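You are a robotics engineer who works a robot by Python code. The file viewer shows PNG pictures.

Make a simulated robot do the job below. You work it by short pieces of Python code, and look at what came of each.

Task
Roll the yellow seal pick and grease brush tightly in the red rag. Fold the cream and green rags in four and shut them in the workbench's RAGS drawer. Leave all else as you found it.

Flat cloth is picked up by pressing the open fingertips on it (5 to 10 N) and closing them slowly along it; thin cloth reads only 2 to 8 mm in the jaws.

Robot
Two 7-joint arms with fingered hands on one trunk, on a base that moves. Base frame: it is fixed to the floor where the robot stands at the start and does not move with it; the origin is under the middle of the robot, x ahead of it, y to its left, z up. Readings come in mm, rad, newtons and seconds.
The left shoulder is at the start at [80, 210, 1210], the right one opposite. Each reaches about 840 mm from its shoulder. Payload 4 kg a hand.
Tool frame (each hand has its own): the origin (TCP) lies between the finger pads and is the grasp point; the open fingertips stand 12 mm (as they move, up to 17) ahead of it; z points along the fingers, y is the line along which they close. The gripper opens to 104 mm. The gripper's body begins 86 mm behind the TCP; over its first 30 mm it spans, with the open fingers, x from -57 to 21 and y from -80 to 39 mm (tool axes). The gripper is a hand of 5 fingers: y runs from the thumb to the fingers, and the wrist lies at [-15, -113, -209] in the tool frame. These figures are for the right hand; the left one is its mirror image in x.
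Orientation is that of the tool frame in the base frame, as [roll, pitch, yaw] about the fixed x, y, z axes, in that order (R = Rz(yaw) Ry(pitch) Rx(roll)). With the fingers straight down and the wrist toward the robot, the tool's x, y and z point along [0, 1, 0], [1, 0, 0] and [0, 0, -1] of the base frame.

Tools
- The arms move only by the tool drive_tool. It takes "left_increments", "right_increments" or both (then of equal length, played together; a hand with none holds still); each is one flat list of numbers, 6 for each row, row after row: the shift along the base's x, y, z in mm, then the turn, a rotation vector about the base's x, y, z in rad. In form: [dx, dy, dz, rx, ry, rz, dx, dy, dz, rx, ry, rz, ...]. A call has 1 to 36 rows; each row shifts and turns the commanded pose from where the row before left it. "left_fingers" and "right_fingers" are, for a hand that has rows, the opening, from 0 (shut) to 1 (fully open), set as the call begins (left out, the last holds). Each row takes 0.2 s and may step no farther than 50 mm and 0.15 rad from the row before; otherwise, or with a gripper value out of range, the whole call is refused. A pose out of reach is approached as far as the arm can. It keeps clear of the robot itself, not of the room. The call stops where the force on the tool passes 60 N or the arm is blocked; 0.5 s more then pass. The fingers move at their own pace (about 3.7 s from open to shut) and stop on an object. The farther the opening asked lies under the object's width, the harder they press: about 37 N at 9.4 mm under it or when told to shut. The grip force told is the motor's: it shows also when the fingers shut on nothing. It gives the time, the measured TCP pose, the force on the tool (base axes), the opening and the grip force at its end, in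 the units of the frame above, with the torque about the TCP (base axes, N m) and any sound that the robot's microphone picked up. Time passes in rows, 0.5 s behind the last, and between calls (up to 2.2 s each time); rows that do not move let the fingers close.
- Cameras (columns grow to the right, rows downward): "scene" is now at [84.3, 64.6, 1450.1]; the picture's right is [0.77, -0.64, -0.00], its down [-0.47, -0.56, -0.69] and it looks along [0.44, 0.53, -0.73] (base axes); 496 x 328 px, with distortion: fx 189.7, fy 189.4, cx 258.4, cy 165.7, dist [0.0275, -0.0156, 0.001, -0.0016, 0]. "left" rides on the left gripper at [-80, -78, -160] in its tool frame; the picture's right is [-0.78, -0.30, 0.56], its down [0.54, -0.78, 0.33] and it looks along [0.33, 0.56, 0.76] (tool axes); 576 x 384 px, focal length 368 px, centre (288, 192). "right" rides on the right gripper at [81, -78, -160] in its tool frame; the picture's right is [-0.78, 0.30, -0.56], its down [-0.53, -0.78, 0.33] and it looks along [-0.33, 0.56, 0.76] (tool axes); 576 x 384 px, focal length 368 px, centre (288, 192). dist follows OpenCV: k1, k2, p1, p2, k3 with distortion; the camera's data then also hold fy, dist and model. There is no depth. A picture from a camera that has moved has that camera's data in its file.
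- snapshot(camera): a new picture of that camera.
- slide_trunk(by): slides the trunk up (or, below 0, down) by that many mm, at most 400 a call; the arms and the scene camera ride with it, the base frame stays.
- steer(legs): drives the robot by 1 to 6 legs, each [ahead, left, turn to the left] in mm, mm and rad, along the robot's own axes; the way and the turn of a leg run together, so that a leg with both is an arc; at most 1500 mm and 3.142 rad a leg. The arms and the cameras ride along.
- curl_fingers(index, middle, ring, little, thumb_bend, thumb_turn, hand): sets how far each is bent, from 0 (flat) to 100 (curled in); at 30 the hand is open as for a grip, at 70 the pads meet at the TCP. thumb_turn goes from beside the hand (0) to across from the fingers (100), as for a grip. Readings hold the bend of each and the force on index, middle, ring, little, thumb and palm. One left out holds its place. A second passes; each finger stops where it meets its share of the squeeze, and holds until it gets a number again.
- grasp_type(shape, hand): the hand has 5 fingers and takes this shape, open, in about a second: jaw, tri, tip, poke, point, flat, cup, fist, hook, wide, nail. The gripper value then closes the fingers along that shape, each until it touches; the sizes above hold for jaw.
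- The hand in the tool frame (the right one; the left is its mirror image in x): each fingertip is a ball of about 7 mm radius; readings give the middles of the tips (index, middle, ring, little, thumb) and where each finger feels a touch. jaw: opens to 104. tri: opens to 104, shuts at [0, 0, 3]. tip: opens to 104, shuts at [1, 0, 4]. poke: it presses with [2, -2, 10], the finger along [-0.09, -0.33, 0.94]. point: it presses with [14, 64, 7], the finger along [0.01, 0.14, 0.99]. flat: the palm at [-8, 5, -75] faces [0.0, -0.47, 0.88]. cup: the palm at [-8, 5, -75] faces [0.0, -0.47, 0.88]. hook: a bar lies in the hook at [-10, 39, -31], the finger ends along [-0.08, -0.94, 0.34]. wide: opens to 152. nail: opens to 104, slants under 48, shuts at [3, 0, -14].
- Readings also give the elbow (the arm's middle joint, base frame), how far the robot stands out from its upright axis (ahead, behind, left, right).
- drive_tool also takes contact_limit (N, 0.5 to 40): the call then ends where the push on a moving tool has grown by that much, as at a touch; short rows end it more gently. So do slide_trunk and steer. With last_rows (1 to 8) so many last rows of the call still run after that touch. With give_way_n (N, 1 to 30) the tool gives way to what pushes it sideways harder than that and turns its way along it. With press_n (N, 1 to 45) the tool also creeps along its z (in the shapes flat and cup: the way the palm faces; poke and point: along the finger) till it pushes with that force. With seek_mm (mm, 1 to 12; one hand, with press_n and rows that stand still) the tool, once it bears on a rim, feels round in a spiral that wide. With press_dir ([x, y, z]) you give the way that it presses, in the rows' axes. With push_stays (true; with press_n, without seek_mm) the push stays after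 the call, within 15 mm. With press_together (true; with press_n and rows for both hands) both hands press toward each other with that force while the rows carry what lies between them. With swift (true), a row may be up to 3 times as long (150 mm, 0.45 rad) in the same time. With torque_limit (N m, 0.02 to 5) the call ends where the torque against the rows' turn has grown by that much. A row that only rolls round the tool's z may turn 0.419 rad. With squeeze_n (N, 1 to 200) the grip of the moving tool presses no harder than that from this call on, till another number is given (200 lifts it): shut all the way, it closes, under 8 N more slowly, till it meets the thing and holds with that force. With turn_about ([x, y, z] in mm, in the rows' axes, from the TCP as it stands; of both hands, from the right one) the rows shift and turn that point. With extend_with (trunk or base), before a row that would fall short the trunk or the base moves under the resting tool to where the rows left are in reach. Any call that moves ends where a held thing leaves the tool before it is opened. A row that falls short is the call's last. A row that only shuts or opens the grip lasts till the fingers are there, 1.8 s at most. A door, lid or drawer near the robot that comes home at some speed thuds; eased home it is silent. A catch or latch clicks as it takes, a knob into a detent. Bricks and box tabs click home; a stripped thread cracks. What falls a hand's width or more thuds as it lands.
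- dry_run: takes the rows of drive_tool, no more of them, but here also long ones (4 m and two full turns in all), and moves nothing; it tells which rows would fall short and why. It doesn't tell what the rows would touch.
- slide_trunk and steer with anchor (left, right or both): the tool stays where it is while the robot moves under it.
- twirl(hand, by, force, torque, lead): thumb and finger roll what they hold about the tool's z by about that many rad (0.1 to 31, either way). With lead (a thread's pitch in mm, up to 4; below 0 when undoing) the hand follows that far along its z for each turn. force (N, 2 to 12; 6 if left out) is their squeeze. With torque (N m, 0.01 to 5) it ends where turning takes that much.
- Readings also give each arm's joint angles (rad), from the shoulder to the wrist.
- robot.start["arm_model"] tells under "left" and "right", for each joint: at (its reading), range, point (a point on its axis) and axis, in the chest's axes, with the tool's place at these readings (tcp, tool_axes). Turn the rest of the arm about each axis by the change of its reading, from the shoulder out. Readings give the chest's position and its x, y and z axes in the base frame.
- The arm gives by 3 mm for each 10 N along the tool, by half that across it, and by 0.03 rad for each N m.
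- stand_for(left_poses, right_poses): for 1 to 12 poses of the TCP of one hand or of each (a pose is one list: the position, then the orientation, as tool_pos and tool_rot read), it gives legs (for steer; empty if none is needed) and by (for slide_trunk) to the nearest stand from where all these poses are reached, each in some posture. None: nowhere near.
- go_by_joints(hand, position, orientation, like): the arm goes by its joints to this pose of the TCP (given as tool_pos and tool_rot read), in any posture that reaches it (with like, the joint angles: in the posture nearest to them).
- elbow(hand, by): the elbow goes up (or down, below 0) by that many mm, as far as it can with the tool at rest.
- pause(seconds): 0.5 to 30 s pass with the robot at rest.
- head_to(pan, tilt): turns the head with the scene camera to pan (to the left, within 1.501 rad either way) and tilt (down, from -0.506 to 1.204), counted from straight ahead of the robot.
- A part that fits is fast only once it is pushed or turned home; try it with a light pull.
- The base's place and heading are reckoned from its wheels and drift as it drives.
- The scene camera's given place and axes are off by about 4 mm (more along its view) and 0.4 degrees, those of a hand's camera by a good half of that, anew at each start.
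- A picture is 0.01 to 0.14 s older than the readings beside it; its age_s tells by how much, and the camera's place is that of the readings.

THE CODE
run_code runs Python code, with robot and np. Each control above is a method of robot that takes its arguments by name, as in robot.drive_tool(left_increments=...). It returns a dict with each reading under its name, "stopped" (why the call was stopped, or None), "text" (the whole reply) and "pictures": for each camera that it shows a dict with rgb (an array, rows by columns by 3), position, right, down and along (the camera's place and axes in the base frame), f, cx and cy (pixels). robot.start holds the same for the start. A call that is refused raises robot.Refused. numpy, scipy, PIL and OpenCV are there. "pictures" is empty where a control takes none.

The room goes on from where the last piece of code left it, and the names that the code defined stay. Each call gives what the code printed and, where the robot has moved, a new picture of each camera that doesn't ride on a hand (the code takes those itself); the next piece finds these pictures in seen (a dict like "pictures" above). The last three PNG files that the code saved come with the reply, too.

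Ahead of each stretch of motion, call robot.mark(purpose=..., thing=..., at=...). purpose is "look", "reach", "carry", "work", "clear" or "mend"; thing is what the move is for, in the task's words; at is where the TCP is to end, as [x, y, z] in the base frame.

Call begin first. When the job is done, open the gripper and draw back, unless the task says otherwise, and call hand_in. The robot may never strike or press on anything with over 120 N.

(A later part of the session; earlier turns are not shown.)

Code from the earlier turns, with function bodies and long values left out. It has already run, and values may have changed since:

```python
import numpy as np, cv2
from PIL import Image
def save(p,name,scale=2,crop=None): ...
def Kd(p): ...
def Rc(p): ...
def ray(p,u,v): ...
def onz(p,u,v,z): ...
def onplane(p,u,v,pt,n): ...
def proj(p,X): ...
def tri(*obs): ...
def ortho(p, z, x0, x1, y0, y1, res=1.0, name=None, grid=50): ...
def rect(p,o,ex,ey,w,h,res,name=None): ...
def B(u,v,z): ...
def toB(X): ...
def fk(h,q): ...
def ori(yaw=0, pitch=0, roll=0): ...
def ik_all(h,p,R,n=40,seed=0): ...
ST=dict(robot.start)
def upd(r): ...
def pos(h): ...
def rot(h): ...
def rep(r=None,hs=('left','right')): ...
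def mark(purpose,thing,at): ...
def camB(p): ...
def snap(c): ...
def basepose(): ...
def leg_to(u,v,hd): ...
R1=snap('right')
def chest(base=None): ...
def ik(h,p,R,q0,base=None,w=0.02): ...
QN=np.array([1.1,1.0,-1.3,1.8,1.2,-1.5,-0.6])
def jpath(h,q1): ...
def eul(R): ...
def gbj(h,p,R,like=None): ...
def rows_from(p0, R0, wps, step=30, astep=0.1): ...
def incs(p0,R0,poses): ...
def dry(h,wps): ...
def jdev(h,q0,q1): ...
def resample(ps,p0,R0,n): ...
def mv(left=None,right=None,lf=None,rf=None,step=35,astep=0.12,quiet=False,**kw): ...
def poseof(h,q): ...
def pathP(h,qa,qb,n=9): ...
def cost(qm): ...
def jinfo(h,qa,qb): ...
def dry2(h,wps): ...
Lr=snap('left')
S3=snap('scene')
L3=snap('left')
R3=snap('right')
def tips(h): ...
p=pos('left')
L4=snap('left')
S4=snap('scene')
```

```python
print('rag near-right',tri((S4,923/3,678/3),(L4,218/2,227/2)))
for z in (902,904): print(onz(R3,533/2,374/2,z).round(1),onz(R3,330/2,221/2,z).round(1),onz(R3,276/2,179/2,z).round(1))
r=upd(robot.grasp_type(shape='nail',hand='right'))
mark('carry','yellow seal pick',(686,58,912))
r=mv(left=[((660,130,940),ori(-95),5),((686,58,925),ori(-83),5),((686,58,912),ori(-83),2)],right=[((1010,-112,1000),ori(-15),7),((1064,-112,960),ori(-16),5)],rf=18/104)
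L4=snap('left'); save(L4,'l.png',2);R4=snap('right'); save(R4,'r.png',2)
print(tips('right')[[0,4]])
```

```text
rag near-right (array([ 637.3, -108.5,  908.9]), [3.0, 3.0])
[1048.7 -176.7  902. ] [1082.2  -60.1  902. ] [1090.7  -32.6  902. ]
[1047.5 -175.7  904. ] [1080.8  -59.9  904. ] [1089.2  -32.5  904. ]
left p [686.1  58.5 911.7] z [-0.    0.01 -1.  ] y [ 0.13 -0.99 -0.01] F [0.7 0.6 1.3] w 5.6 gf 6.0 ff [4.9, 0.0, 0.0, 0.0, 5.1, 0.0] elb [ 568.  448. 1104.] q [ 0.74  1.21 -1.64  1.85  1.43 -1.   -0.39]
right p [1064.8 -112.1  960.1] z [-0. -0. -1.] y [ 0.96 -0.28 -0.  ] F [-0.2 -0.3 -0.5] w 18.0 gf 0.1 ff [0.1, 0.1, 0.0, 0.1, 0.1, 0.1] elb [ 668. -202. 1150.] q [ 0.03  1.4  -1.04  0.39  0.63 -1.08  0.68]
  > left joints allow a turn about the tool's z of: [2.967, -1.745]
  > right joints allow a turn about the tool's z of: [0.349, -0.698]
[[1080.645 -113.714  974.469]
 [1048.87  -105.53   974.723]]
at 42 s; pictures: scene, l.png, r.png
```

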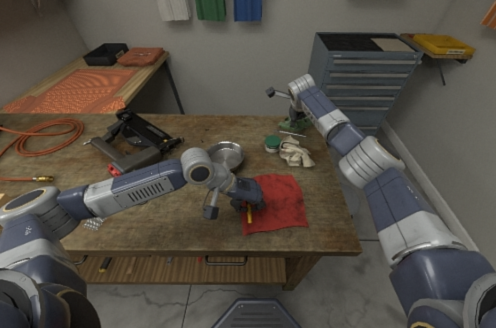

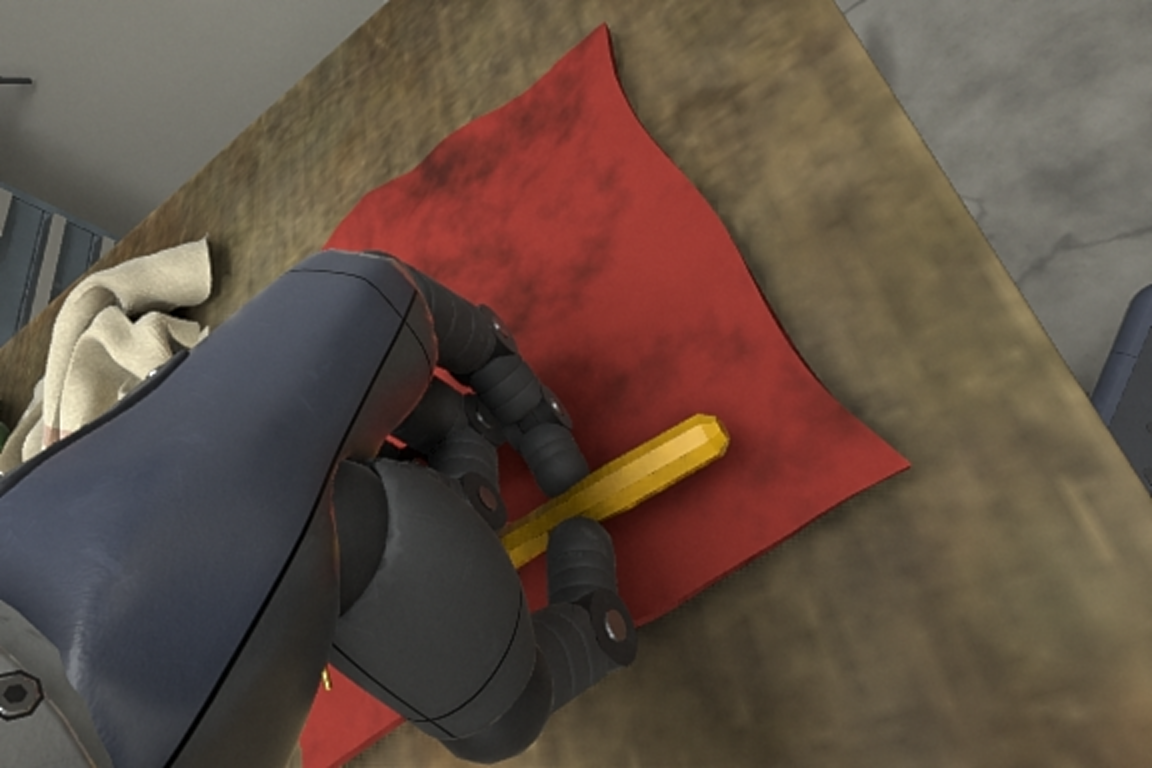

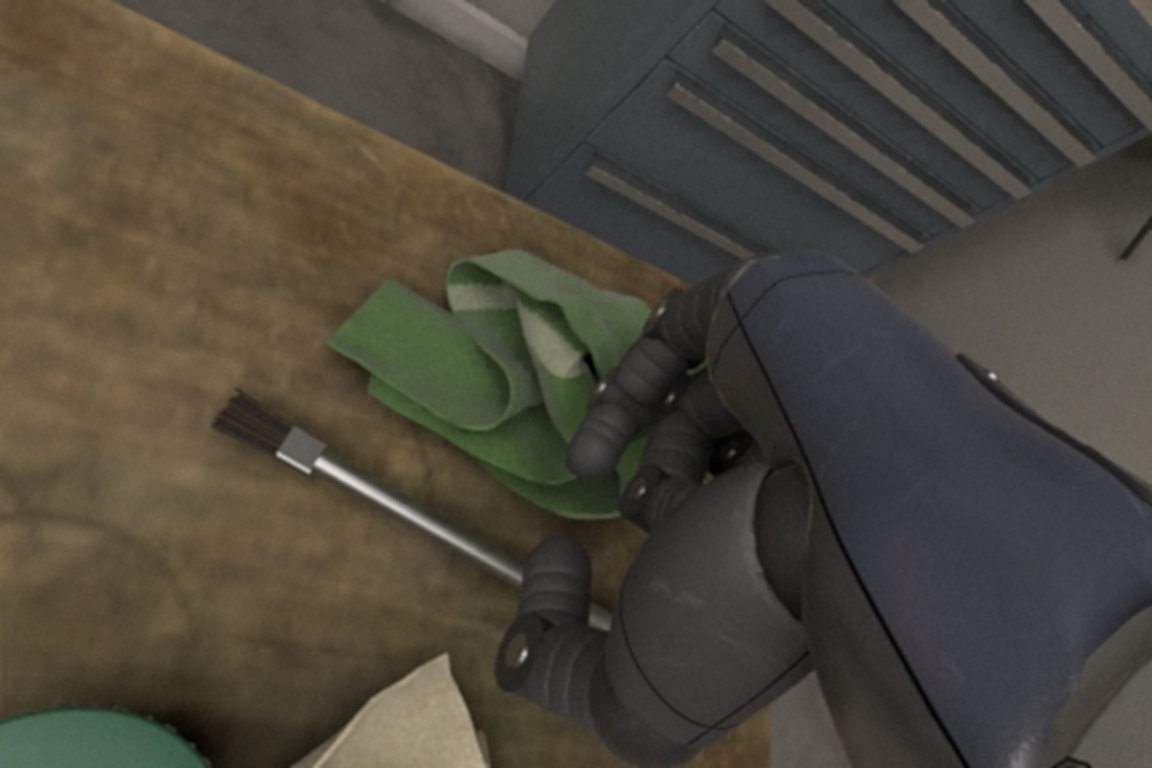

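```python
print('ferrule',tri((R3,330/2,221/2),(R4,318/2,462/2)),'green corner',tri((R3,344/2,148/2),(R4,328/2,342/2)),'cream corner',tri((R3,404/2,327/2),(R4,447/2,654/2)))
print([onz(R4,u/2,v/2,903).round(1) for u,v in[(318,462),(520,576),(605,620),(225,410)]], [onz(R4,u/2,v/2,903).round(1) for u,v in[(370,392),(480,462),(560,516),(600,519)]])
print('red NL', tri((L4,910/2,466/2),(S4,733/3,706/3)), onz(L4,910/2,466/2,905), 'NR',onz(L4,605/2,23/2,905))
mark('carry','yellow seal pick',(686,58,898))
r=mv(left=[((686,58,892),None,8)],contact_limit=5)
print(tips('left')[[0,4]])
```

```text
ferrule (array([1082.7,  -60.5,  901.6]), [0.4, 0.4]) green corner (array([1117.4,  -53.7,  910.9]), [0.4, 0.4]) cream corner (array([1032. , -100.6,  924.5]), [0.3, 0.3])
[array([1082.3,  -60.6,  903. ]), array([1061.3, -132.7,  903. ]), array([1052.3, -168.1,  903. ]), array([1090.5,  -32.1,  903. ])] [array([1109. ,  -71.3,  903. ]), array([1096.1, -112.7,  903. ]), array([1084.7, -146.3,  903. ]), array([1087.4, -163.5,  903. ])]
red NL (array([609.5,  75.6, 914.4]), [1.1, 1.1]) [609.398  73.476 905.   ] NR [ 638.194 -119.492  905.   ]
STOPPED stopped in row 8 (left hand): the force on the tool changed by as much as was asked; the commanded pose now lies on the row's line, as far along as the tool got
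left p [685.5  57.1 896.1] z [-0.  0. -1.] y [ 0.12 -0.99 -0.  ] F [-1.1  0.1  3.4] w 6.2 gf 6.4 ff [6.1, 0.1, 0.1, 0.0, 6.0, 0.1] elb [ 564.  446. 1095.] q [ 0.74  1.17 -1.67  1.83  1.4  -0.98 -0.42]
  > left joints allow a turn about the tool's z of: [2.967, -1.745]
  > stopped in row 8 (left hand): the force on the tool changed by as much as was asked; the commanded pose now lies on the row's line, as far along as the tool got
[[683.072  48.881 910.079]
 [681.012  69.275 912.551]]
at 45 s; pictures: scene
```

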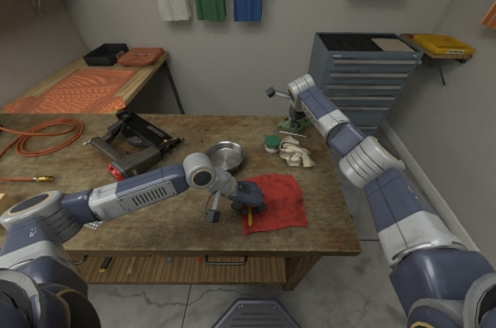

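```python
p=pos('left')
mark('clear','yellow seal pick',(700,150,965))
r=mv(left=[(p+[0,0,2.5],None,1),(None,None,3),(p+[0,0,35],None,3),((700,150,965),ori(-83),4)],lf=20/104)
dry('right',[((1072.5,-97.5,925),ori(-15.6)),((1072.5,-97.5,892),None)])
L4=snap('left'); save(L4,'l.png',2)
```

```text
left p [700.7 150.6 964.1] z [ 0.01  0.   -1.  ] y [ 0.12 -0.99  0.  ] F [-0.2  2.5 -0.6] w 21.0 gf 0.0 ff [0.0, 0.0, 0.0, 0.0, 0.0, 0.1] elb [ 513.  496. 1123.] q [ 1.    1.28 -1.49  1.86  1.69 -1.2  -0.66]
  > left joints allow a turn about the tool's z of: [2.793, -2.967]
2 every row is in reach
right fingertips at the last pose, as now bent (base frame): [[1043.0, 325.0, 906.0], [1024.0, 311.0, 939.0], [1023.0, 294.0, 947.0], [1024.0, 283.0, 953.0], [1010.0, 320.0, 907.0]]
at 48 s; pictures: scene, l.png
```

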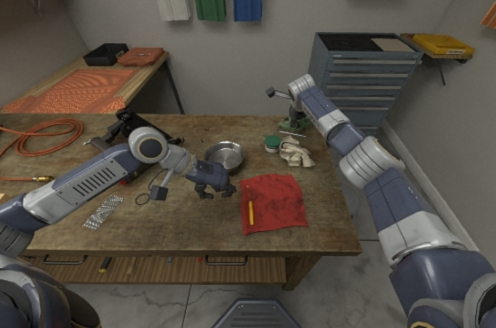

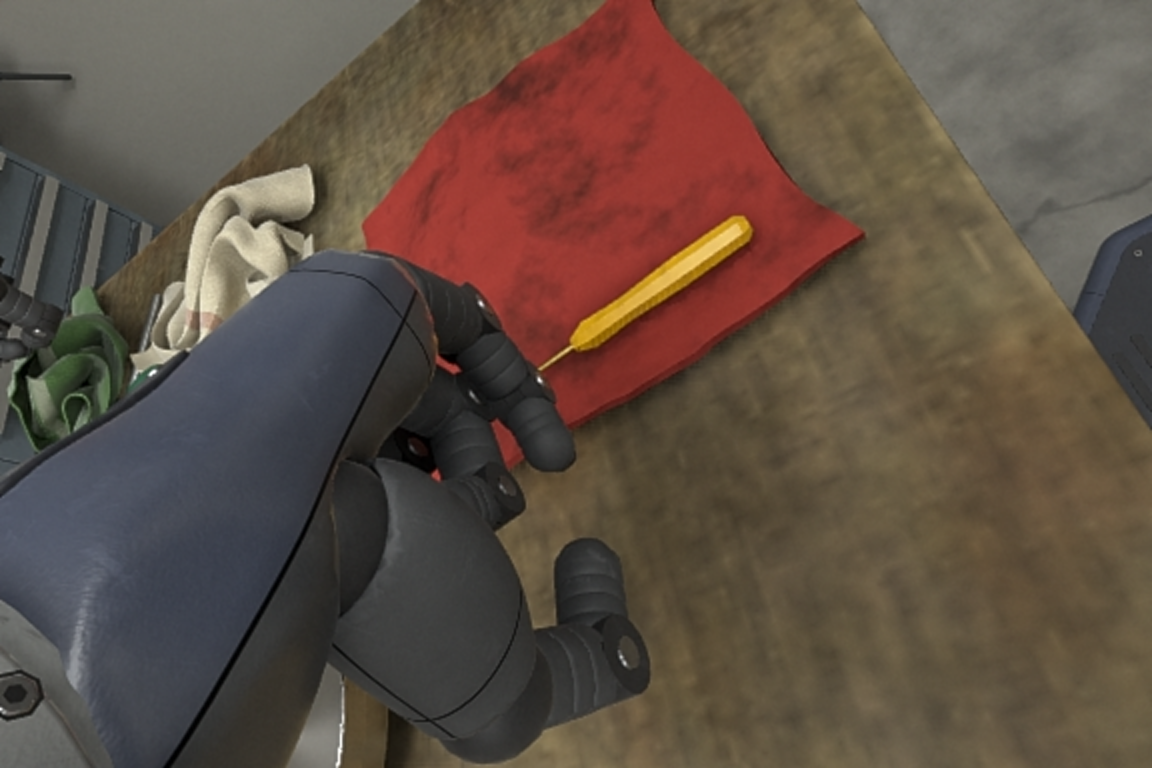

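```python
mark('reach','grease brush',(1072.5,-97.5,893))
r=mv(right=[((1072,-97.5,935),ori(-15.6),2),((1072,-97.5,905),None,3)])
R4=snap('right'); save(R4,'r0.png',2)
r=mv(right=[((1072,-97.5,886),ori(-15.6),7)],contact_limit=5)
print(tips('right')[[0,4]], ST['chest position'])
R5=snap('right'); save(R5,'r.png',2)
```

```text
right p [1071.3  -97.   905.2] z [-0. -0. -1.] y [ 0.96 -0.27 -0.  ] F [ 1.1 -0.4  0.6] w 18.0 gf 0.1 ff [0.0, 0.0, 0.0, 0.1, 0.1, 0.0] elb [ 667. -162. 1142.] q [-0.1   1.38 -1.02  0.14  0.63 -0.9   0.64]
  > right joints allow a turn about the tool's z of: [0.0, -0.524]
STOPPED stopped in row 7 (right hand): the force on the tool changed by as much as was asked; the commanded pose now lies on the row's line, as far along as the tool got
right p [1073.   -97.2  892.9] z [ 0. -0. -1.] y [ 0.96 -0.27  0.  ] F [0.8 0.7 3. ] w 17.8 gf 0.0 ff [1.0, 0.0, 0.0, 0.0, 0.0, 0.0] elb [ 666. -151. 1142.] q [-0.14  1.38 -1.    0.05  0.63 -0.84  0.62]
  > right joints allow a turn about the tool's z of: [0.0, -0.524]
  > stopped in row 7 (right hand): the force on the tool changed by as much as was asked; the commanded pose now lies on the row's line, as far along as the tool got
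[[1089.37   -97.785  906.15 ]
 [1056.962  -90.767  907.435]] [261.2, 146.4, 1210.0]
at 52 s; pictures: scene, r0.png, r.png
```

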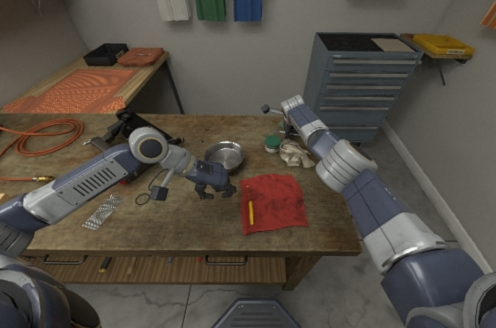

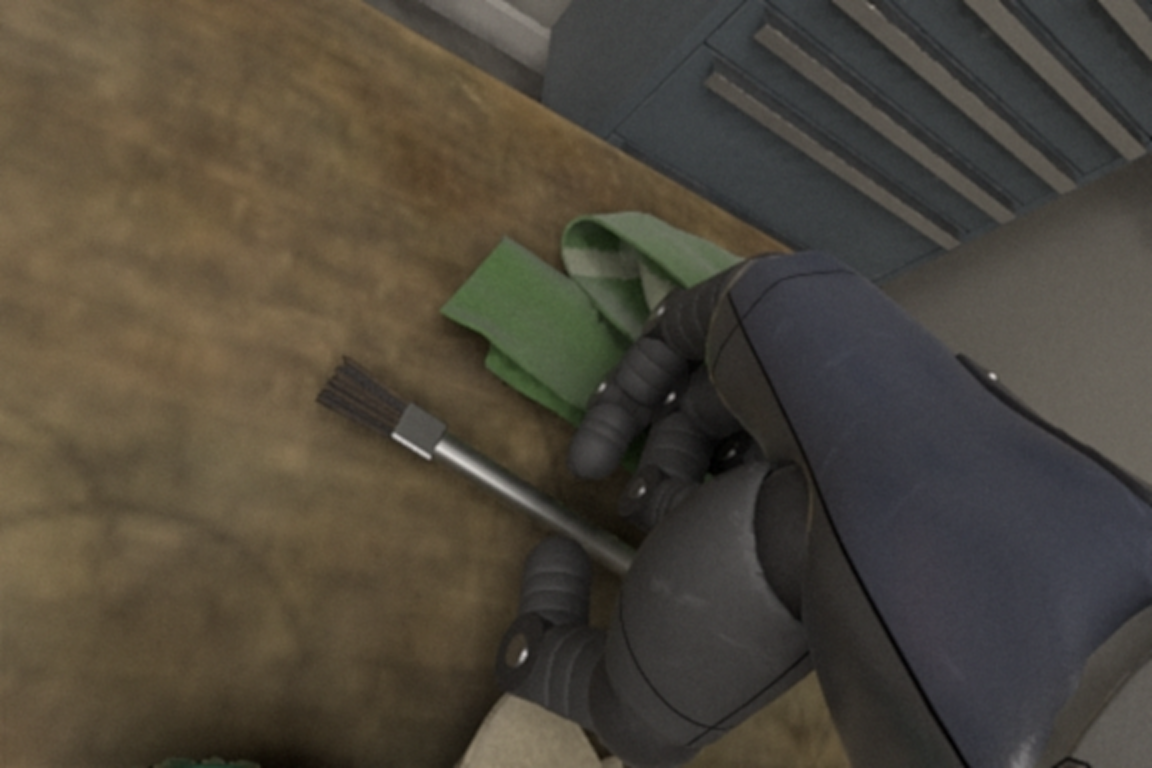

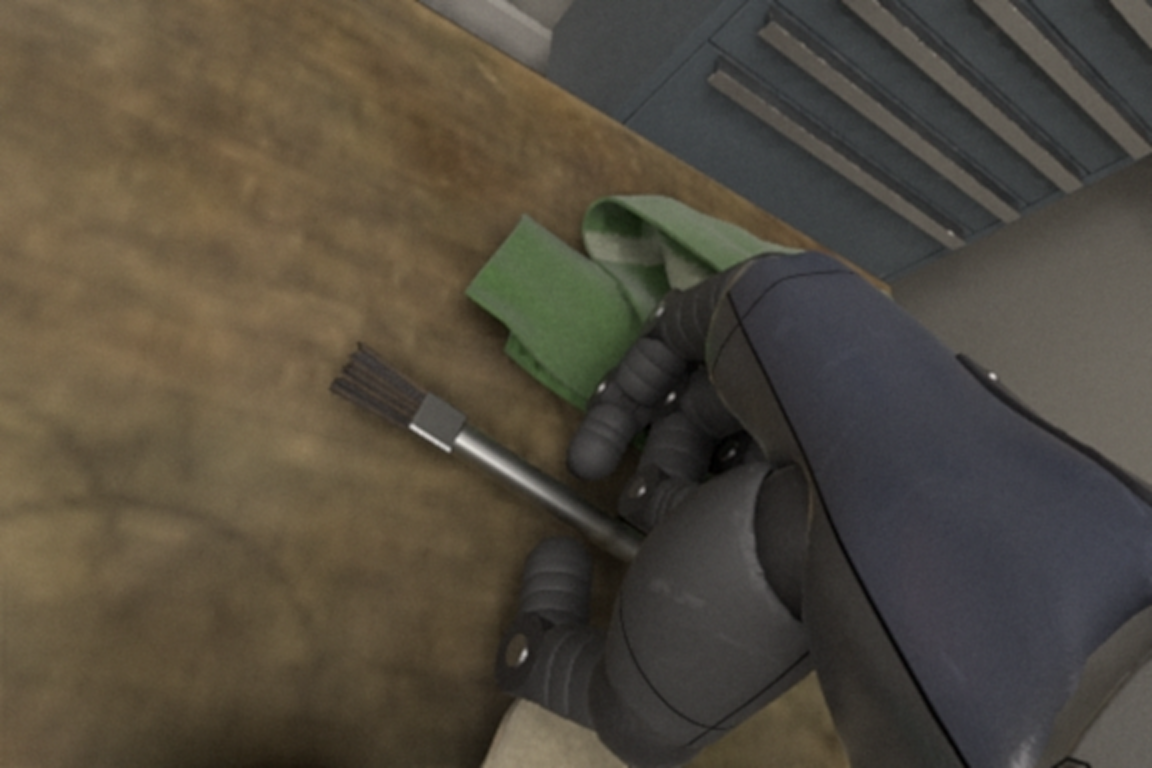

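```python
r=mv(right=[(None,None,5)],rf=0,squeeze_n=5,press_n=3)
print(tips('right')[[0,4]])
p=pos('right')
mark('carry','grease brush',p+[0,0,48])
r=mv(right=[(p+[-2,0,48],None,6)])
R5=snap('right'); save(R5,'r.png',2)
S4=snap('scene'); 
print('pick on rag',onz(L4,746/2,224/2,908),onz(L4,574/2,346/2,908), 'NL',onz(L4,864/2,234/2,905))
ortho(S4,906,560,900,-200,300,res=0.5,name='b.png'); ortho(L4,906,560,900,-200,300,res=0.5,name='c.png')
```

```text
right p [1071.6  -97.6  892.9] z [ 0. -0. -1.] y [ 0.96 -0.27  0.  ] F [0.8 0.3 3. ] w 3.2 gf 5.1 ff [5.6, 0.0, 0.0, 0.0, 4.7, 0.1] elb [ 666. -157. 1140.] q [-0.12  1.37 -1.01  0.09  0.62 -0.86  0.63]
  > right joints allow a turn about the tool's z of: [0.0, -0.524]
[[1079.308  -95.99   906.104]
 [1061.277  -93.269  908.079]]
right p [1069.3  -97.7  939.9] z [-0. -0. -1.] y [ 0.96 -0.27  0.  ] F [ 1.5 -0.7 -0.3] w 3.0 gf 5.1 ff [4.1, 0.0, 0.0, 0.1, 3.9, 0.1] elb [ 668. -180. 1147.] q [-0.04  1.4  -1.    0.28  0.6  -1.01  0.66]
  > right joints allow a turn about the tool's z of: [0.175, -0.698]
pick on rag [641.897  47.65  908.   ] [721.257  56.337 908.   ] NL [609.595  73.834 905.   ]
at 56 s; pictures: scene, r.png, b.png, c.png
```

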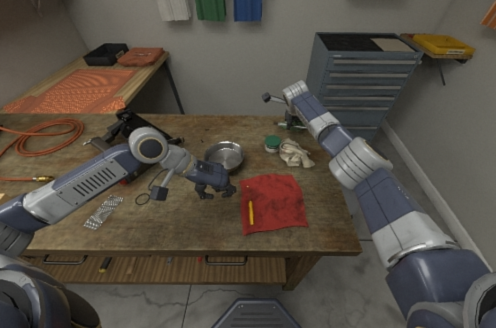

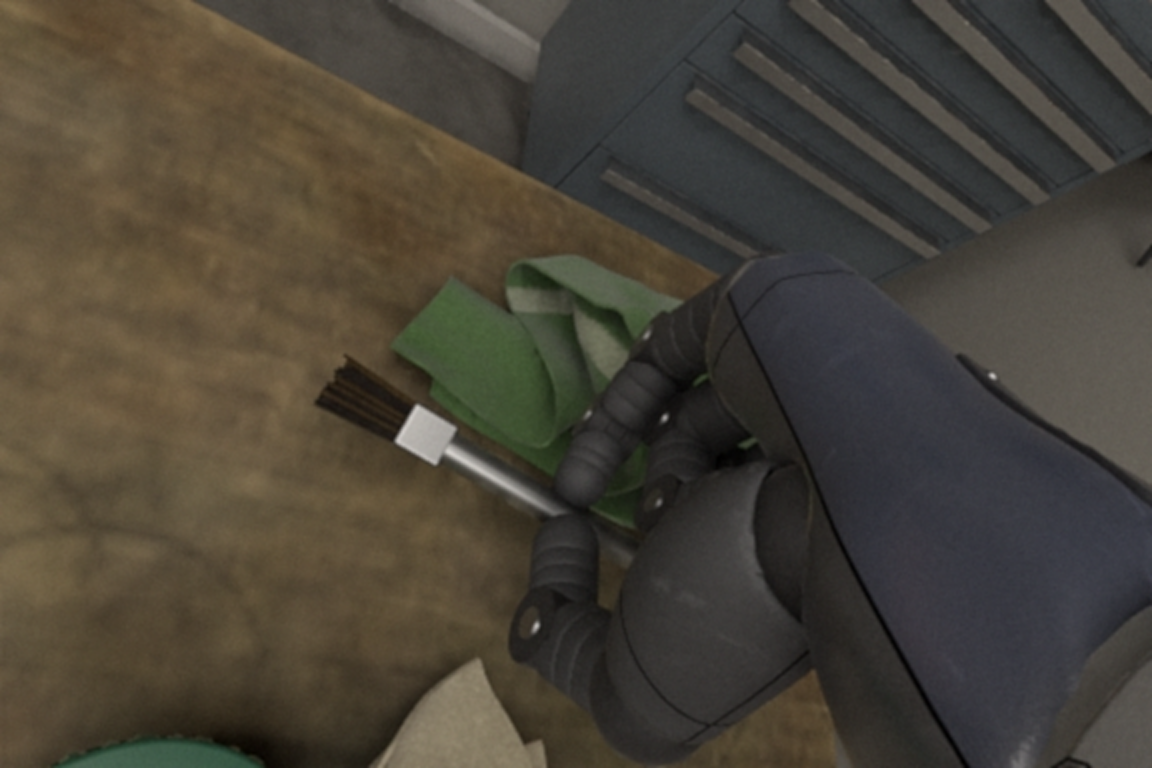

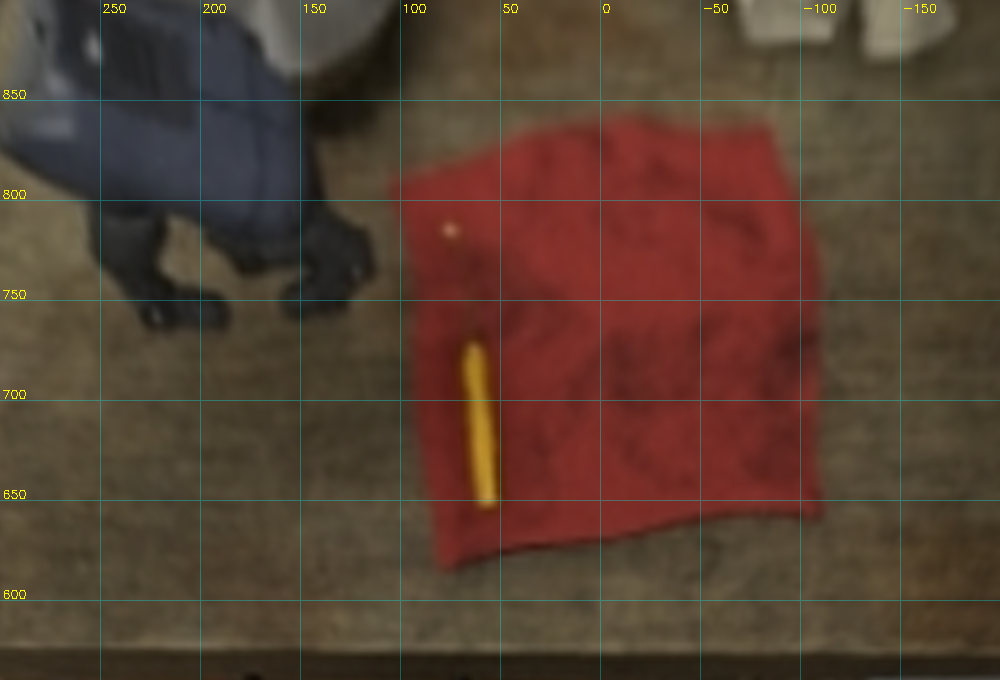

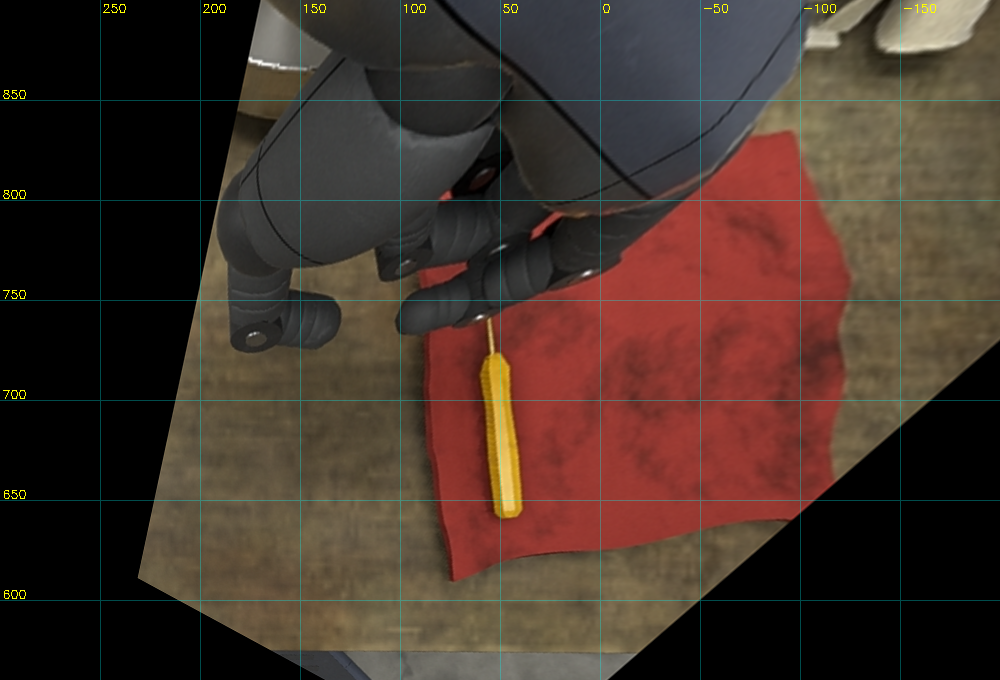

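```python
qr=np.array(ST['right_joint angles'])
print(ik('right',(722,38,900),ori(-83),np.array([0.0,1.2,-0.8,1.4,0.3,-1.7,1.8])))
print(ik('right',(700,38,900),ori(97),QN))
dry('right',[((1020,-100,985),ori(-20)),((800,-20,985),ori(-60)),((722,38,930),ori(-83)),((722,38,897),None)])
```

```text
(array([-0.169,  1.406, -1.713,  1.236,  1.283, -2.007,  2.854]), {'err': 0.0, 'rerr': 0.0, 'marg': 0.0, 'elb': array([ 671., -146., 1163.]), 'wr': array([ 693.,  149., 1109.])})
(array([ 0.533,  0.924, -1.31 ,  1.635,  1.358, -1.341, -0.759]), {'err': 0.0, 'rerr': 0.0, 'marg': 0.67, 'elb': array([ 569., -313., 1024.]), 'wr': array([ 729.,  -73., 1109.])})
11 right hand would fall short: row 11 (row 11: the arm would meet the other arm; short by 30.0 mm and 0.0 rad; the last pose is in reach with the trunk moved by -50.0 mm; with extend_with the robot looks for a place from which the rows are in reach)
right fingertips at the last pose, as now bent (base frame): [[660.0, 307.0, 910.0], [643.0, 310.0, 954.0], [628.0, 304.0, 961.0], [618.0, 299.0, 966.0], [649.0, 322.0, 912.0]]
at 56 s; pictures: scene
```

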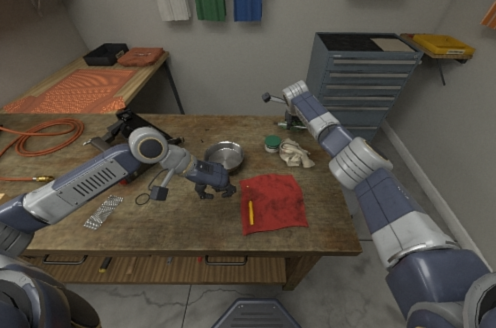

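```python
mark('carry','grease brush',(700,33,905))
r=mv(right=[((1040,-105,985),ori(-12),3),((900,-90,990),ori(25),6),((760,-10,965),ori(75),7),((700,33,930),ori(97),4),((700,33,915),ori(97),2)],left=[((760,175,965),ori(-83),22)])
R5=snap('right'); save(R5,'r.png',2)
ortho(R5,908,560,900,-200,300,res=0.5,name='c.png')
print(tips('right')[[0,4]])
```

```text
left p [760.4 175.8 964.8] z [ 0.  0. -1.] y [ 0.12 -0.99 -0.  ] F [1.4 2.  0.4] w 21.0 gf 0.0 ff [0.0, 0.0, 0.0, 0.1, 0.1, 0.0] elb [ 535.  484. 1127.] q [ 0.91  1.3  -1.43  1.6   1.77 -1.26 -0.84]
right p [699.7  33.6 914.4] z [-0.01  0.   -1.  ] y [-0.12  0.99  0.  ] F [ 1.2 -0.2  0.9] w 3.0 gf 4.4 ff [4.2, 0.1, 0.0, 0.1, 3.8, 0.0] elb [ 564. -308. 1018.] q [ 0.53  0.9  -1.23  1.66  1.34 -1.42 -0.75]
  > left joints allow a turn about the tool's z of: [2.443, -3.316]
  > right joints allow a turn about the tool's z of: [1.92, -2.618]
[[694.693  39.892 926.546]
 [699.724  22.354 929.567]]
at 61 s; pictures: scene, r.png, c.png
```

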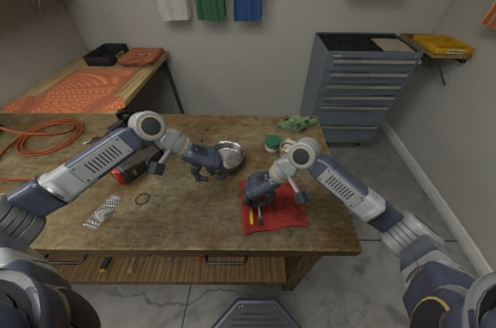

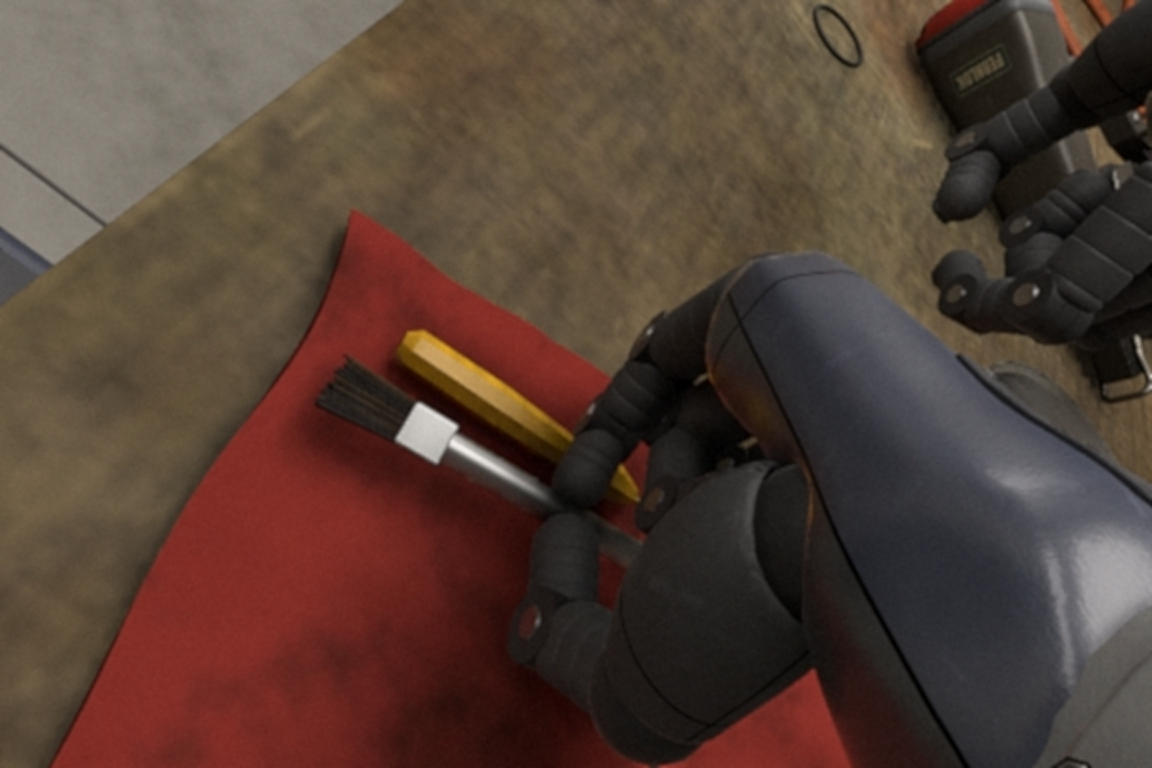

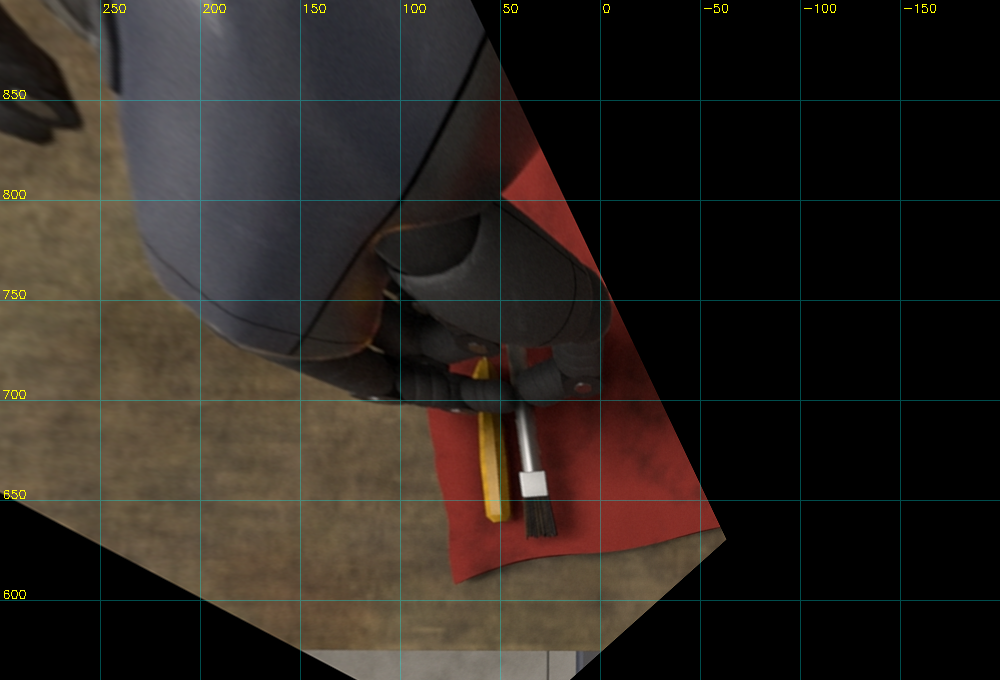

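```python
mark('carry','grease brush',(712,35,900))
r=mv(right=[((712,35,906),ori(97),2),((712,35,900),None,2)])
mark('clear','grease brush',(660,60,950))
r=mv(right=[(None,None,3),((712,34,935),None,3),((660,60,950),ori(97),3)],rf=13/104)
R5=snap('right'); save(R5,'r.png',2)
L5=snap('left'); save(L5,'l.png',2)
S5=snap('scene'); ortho(S5,906,560,900,-200,300,res=0.5,name='b.png')
```

```text
right p [712.3  35.5 903.6] z [-0.    0.01 -1.  ] y [-0.12  0.99  0.01] F [-0.1  0.2  8.3] w 3.4 gf 5.2 ff [13.2, 0.1, 0.0, 0.0, 5.1, 0.1] elb [ 567. -304. 1017.] q [ 0.51  0.9  -1.23  1.6   1.35 -1.4  -0.8 ]
  > right joints allow a turn about the tool's z of: [2.094, -2.269]
right p [660.1  59.7 946.2] z [-0.   -0.01 -1.  ] y [-0.12  0.99 -0.01] F [ 2.3 -1.   0.8] w 13.2 gf 0.0 ff [0.0, 0.0, 0.0, 0.1, 0.1, 0.1] elb [ 578. -297. 1026.] q [ 0.46  0.94 -1.22  1.8   1.32 -1.45 -0.55]
  > right joints allow a turn about the tool's z of: [1.571, -2.793]
at 66 s; pictures: scene, r.png, l.png, b.png
```

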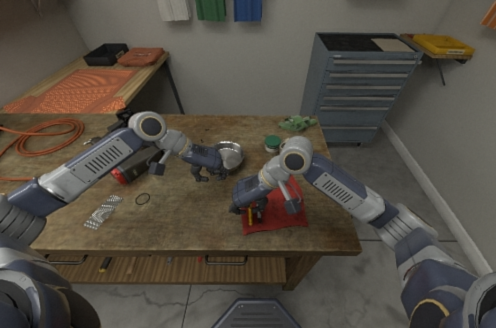

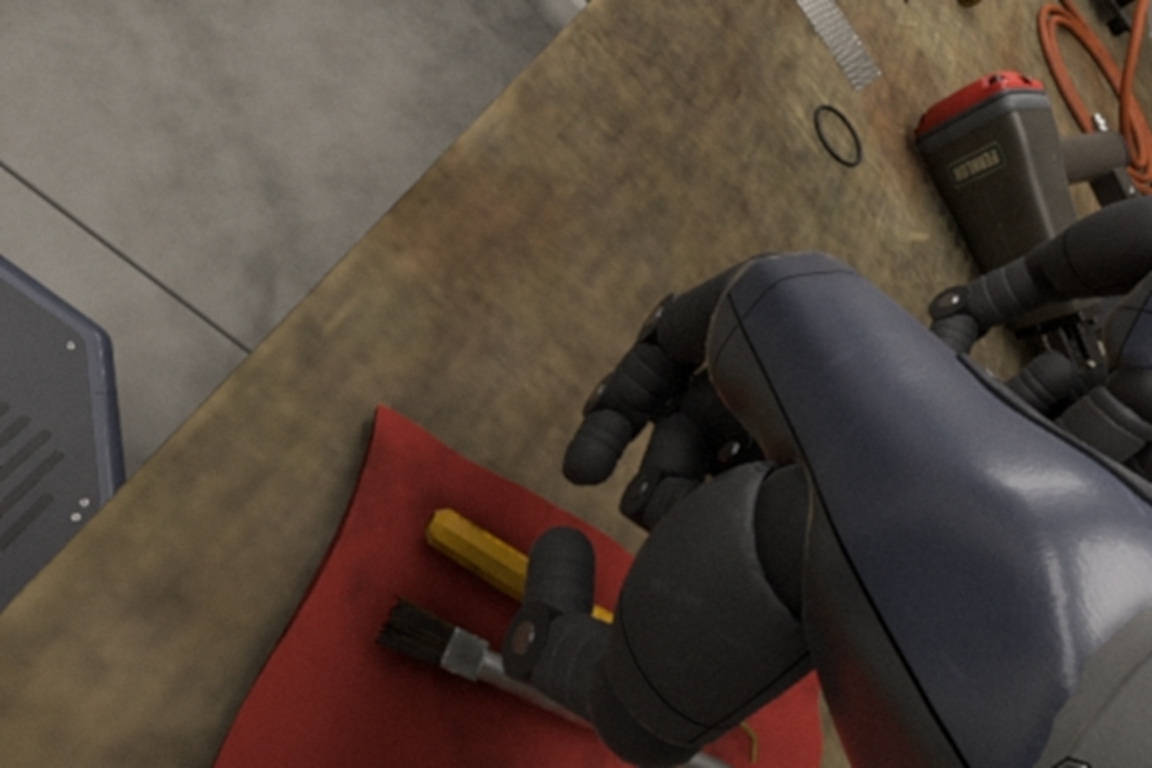

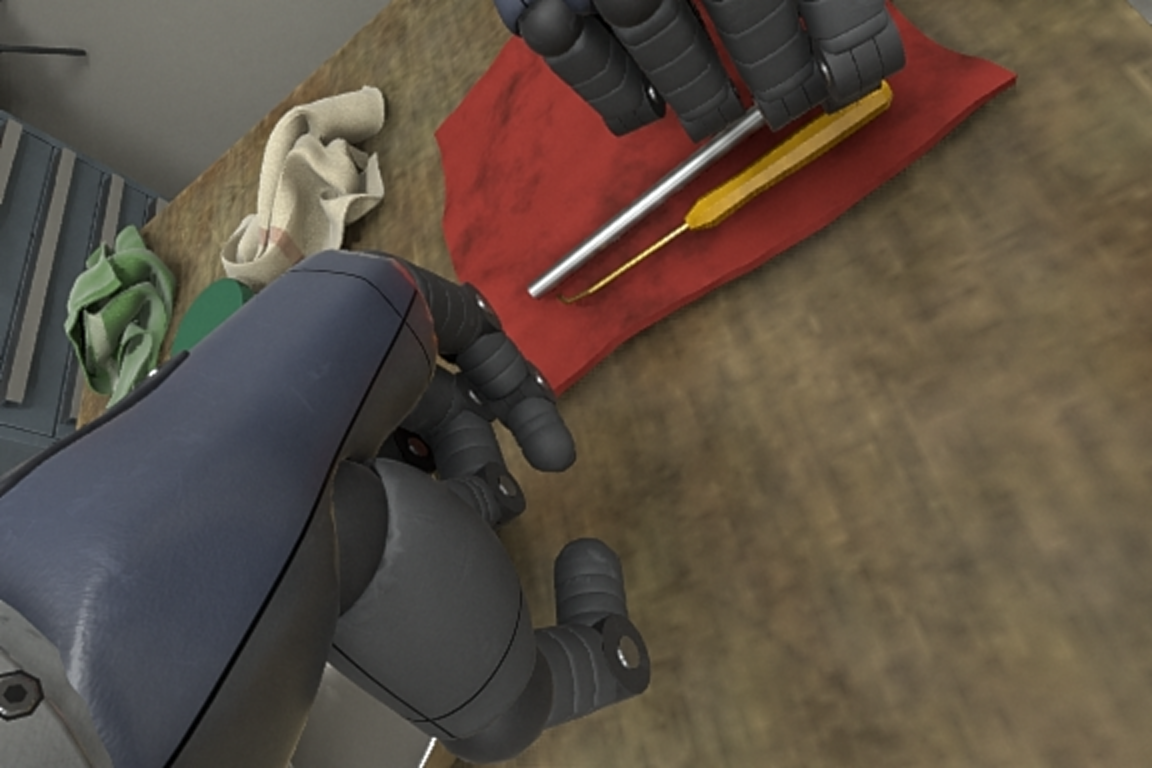

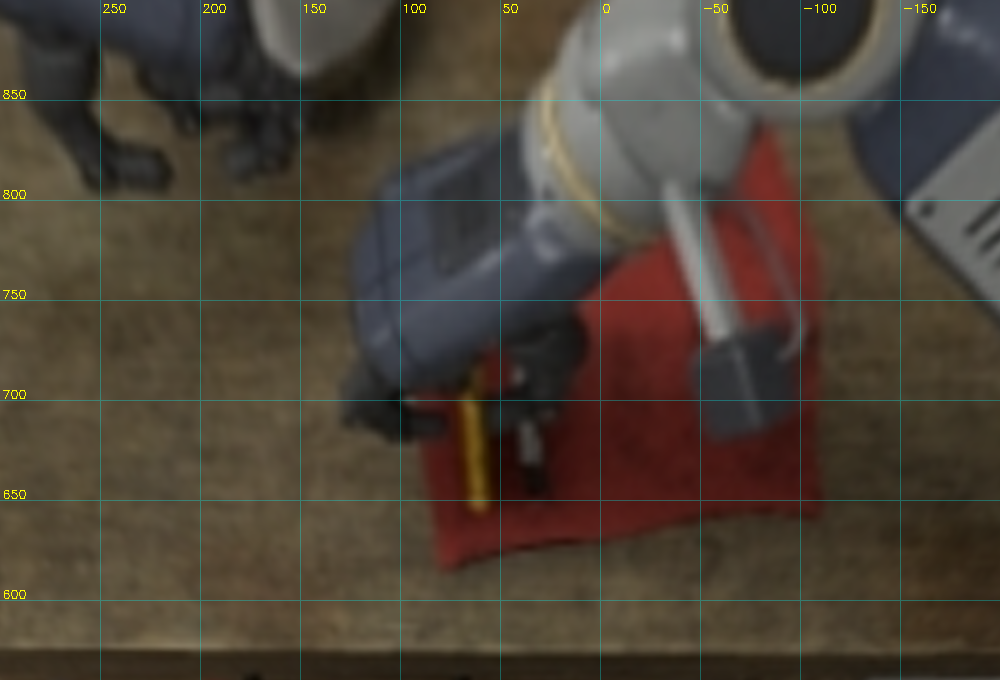

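```python
mark('reach','red rag',(626,62,935))
r=upd(robot.grasp_type(shape='tip',hand='right')); r=upd(robot.grasp_type(shape='tip',hand='left'))
print(ST['right_fingertips'],ST['left_fingertips'])
a=ortho(L5,905,580,860,-40,160,res=0.35,grid=20); b=ortho(R5,905,580,860,-40,160,res=0.35,grid=20); c=ortho(S5,905,580,860,-40,160,res=0.35,grid=20)
Image.fromarray(np.hstack([a,b,c])).save('a.png')
print('NL',tri((L5,1016/2,76/2),(R5,379/2,405/2)),'butt',tri((L5,886/2,90/2),(R5,434/2,522/2)))
print('FL',onz(Lr,0,0,905)*0, onz(R1,364/2,365/2,907), onz(S3,720/3,541/3,907))
```

```text
[[0.2, 55.4, 3.1], [-8.8, -2.4, -47.1], [-25.0, -6.7, -55.8], [-36.3, -8.1, -62.0], [-0.3, -59.1, 2.6]] [[-0.6, 57.7, 2.9], [7.9, -4.3, -47.1], [25.1, -7.0, -55.2], [37.2, -7.4, -62.2], [-1.7, -58.1, 1.7]]
NL (array([608.8,  73.7, 905.3]), [0.5, 0.5]) butt (array([641. ,  53.4, 908.5]), [0.4, 0.4])
FL [-0.  0.  0.] [801.839 101.99  907.   ] [807.95  101.145 907.   ]
at 68 s; pictures: scene, a.png
```

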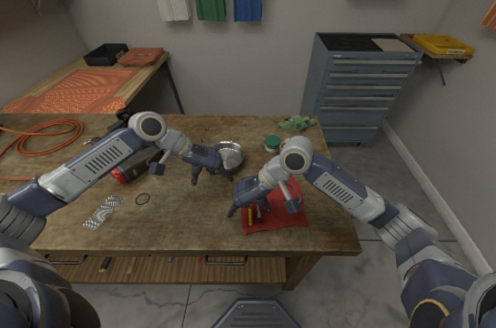

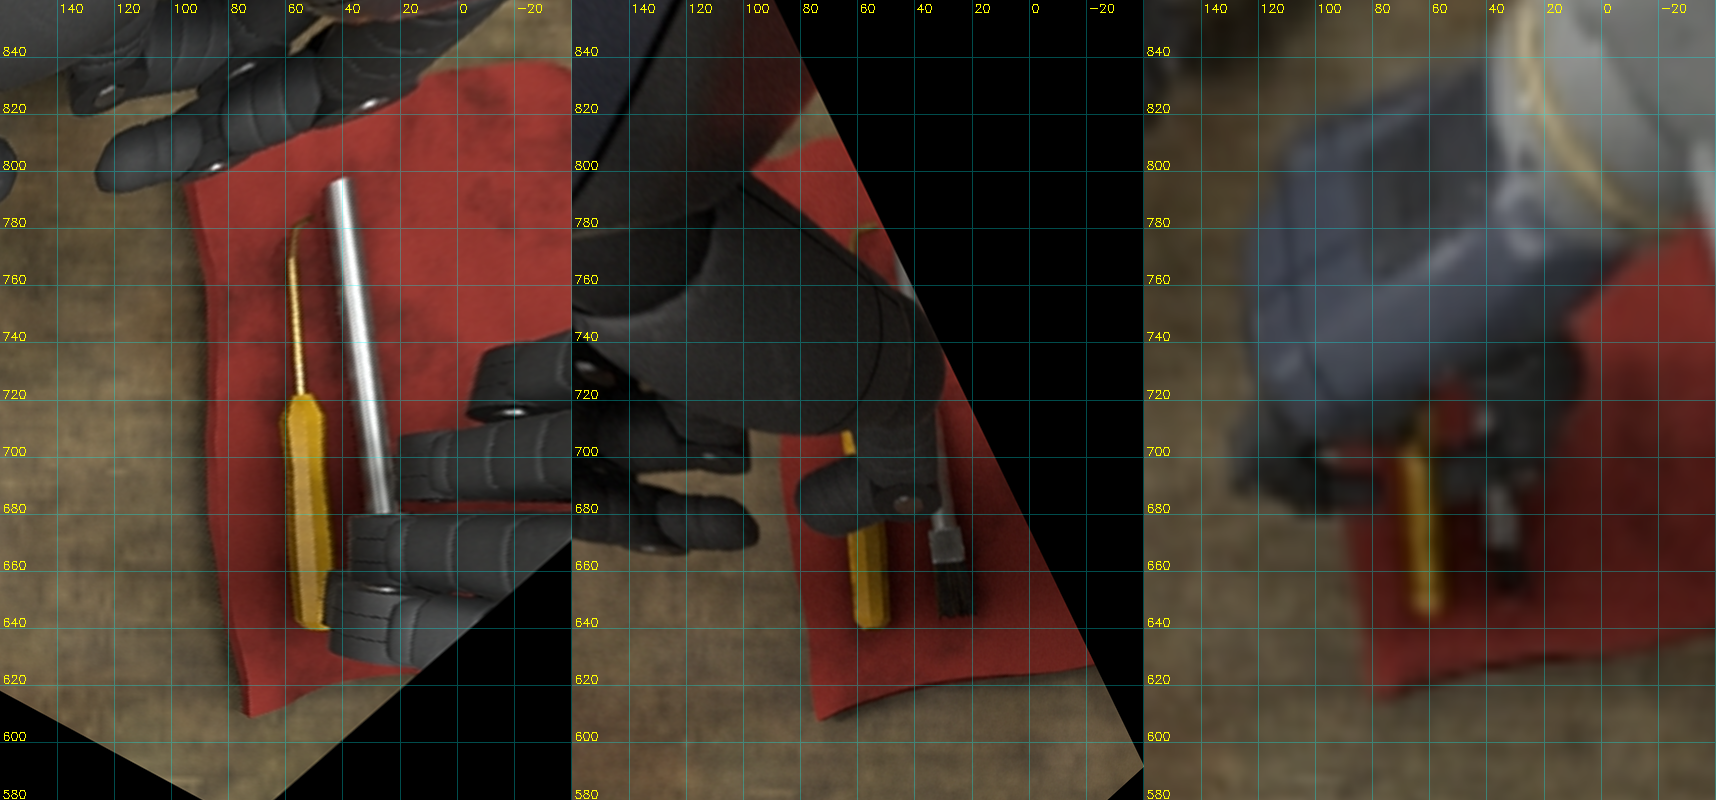

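```python
mark('reach','red rag',(624.5,62,915))
r=mv(right=[((630,62,940),ori(102),8),((624.5,62,930),ori(102),4),((624.5,62,917),None,4)],left=[((790,95,950),ori(-82),8),((796,82.5,930),ori(-82),4),((796,82.5,917),None,4)],lf=27/104,rf=27/104)
print(tips('right')[[0,4]],tips('left')[[0,4]])
R5=snap('right'); save(R5,'r.png',2)
L5=snap('left'); save(L5,'l.png',2)
```

```text
left p [796.   82.4 917.6] z [-0.  0. -1.] y [ 0.14 -0.99 -0.  ] F [ 1.4  0.1 -1.2] w 27.2 gf 0.0 ff [0.1, 0.1, 0.1, 0.0, 0.0, 0.0] elb [ 595.  422. 1110.] q [ 0.61  1.24 -1.48  1.42  1.65 -1.1  -0.74]
right p [624.4  62.1 917.5] z [ 0. -0. -1.] y [-0.21  0.98 -0.  ] F [1.9 1.3 1.8] w 25.2 gf 0.0 ff [0.1, 0.0, 0.1, 0.1, 0.1, 0.1] elb [ 556. -299. 1004.] q [ 0.51  0.84 -1.32  1.87  1.26 -1.43 -0.61]
  > left joints allow a turn about the tool's z of: [2.269, -1.92]
  > right joints allow a turn about the tool's z of: [1.745, -2.967]
[[620.208  81.218 913.53 ]
 [628.171  41.921 915.174]] [[798.824  61.744 913.488]
 [793.336 103.989 915.012]]
at 72 s; pictures: scene, r.png, l.png
```

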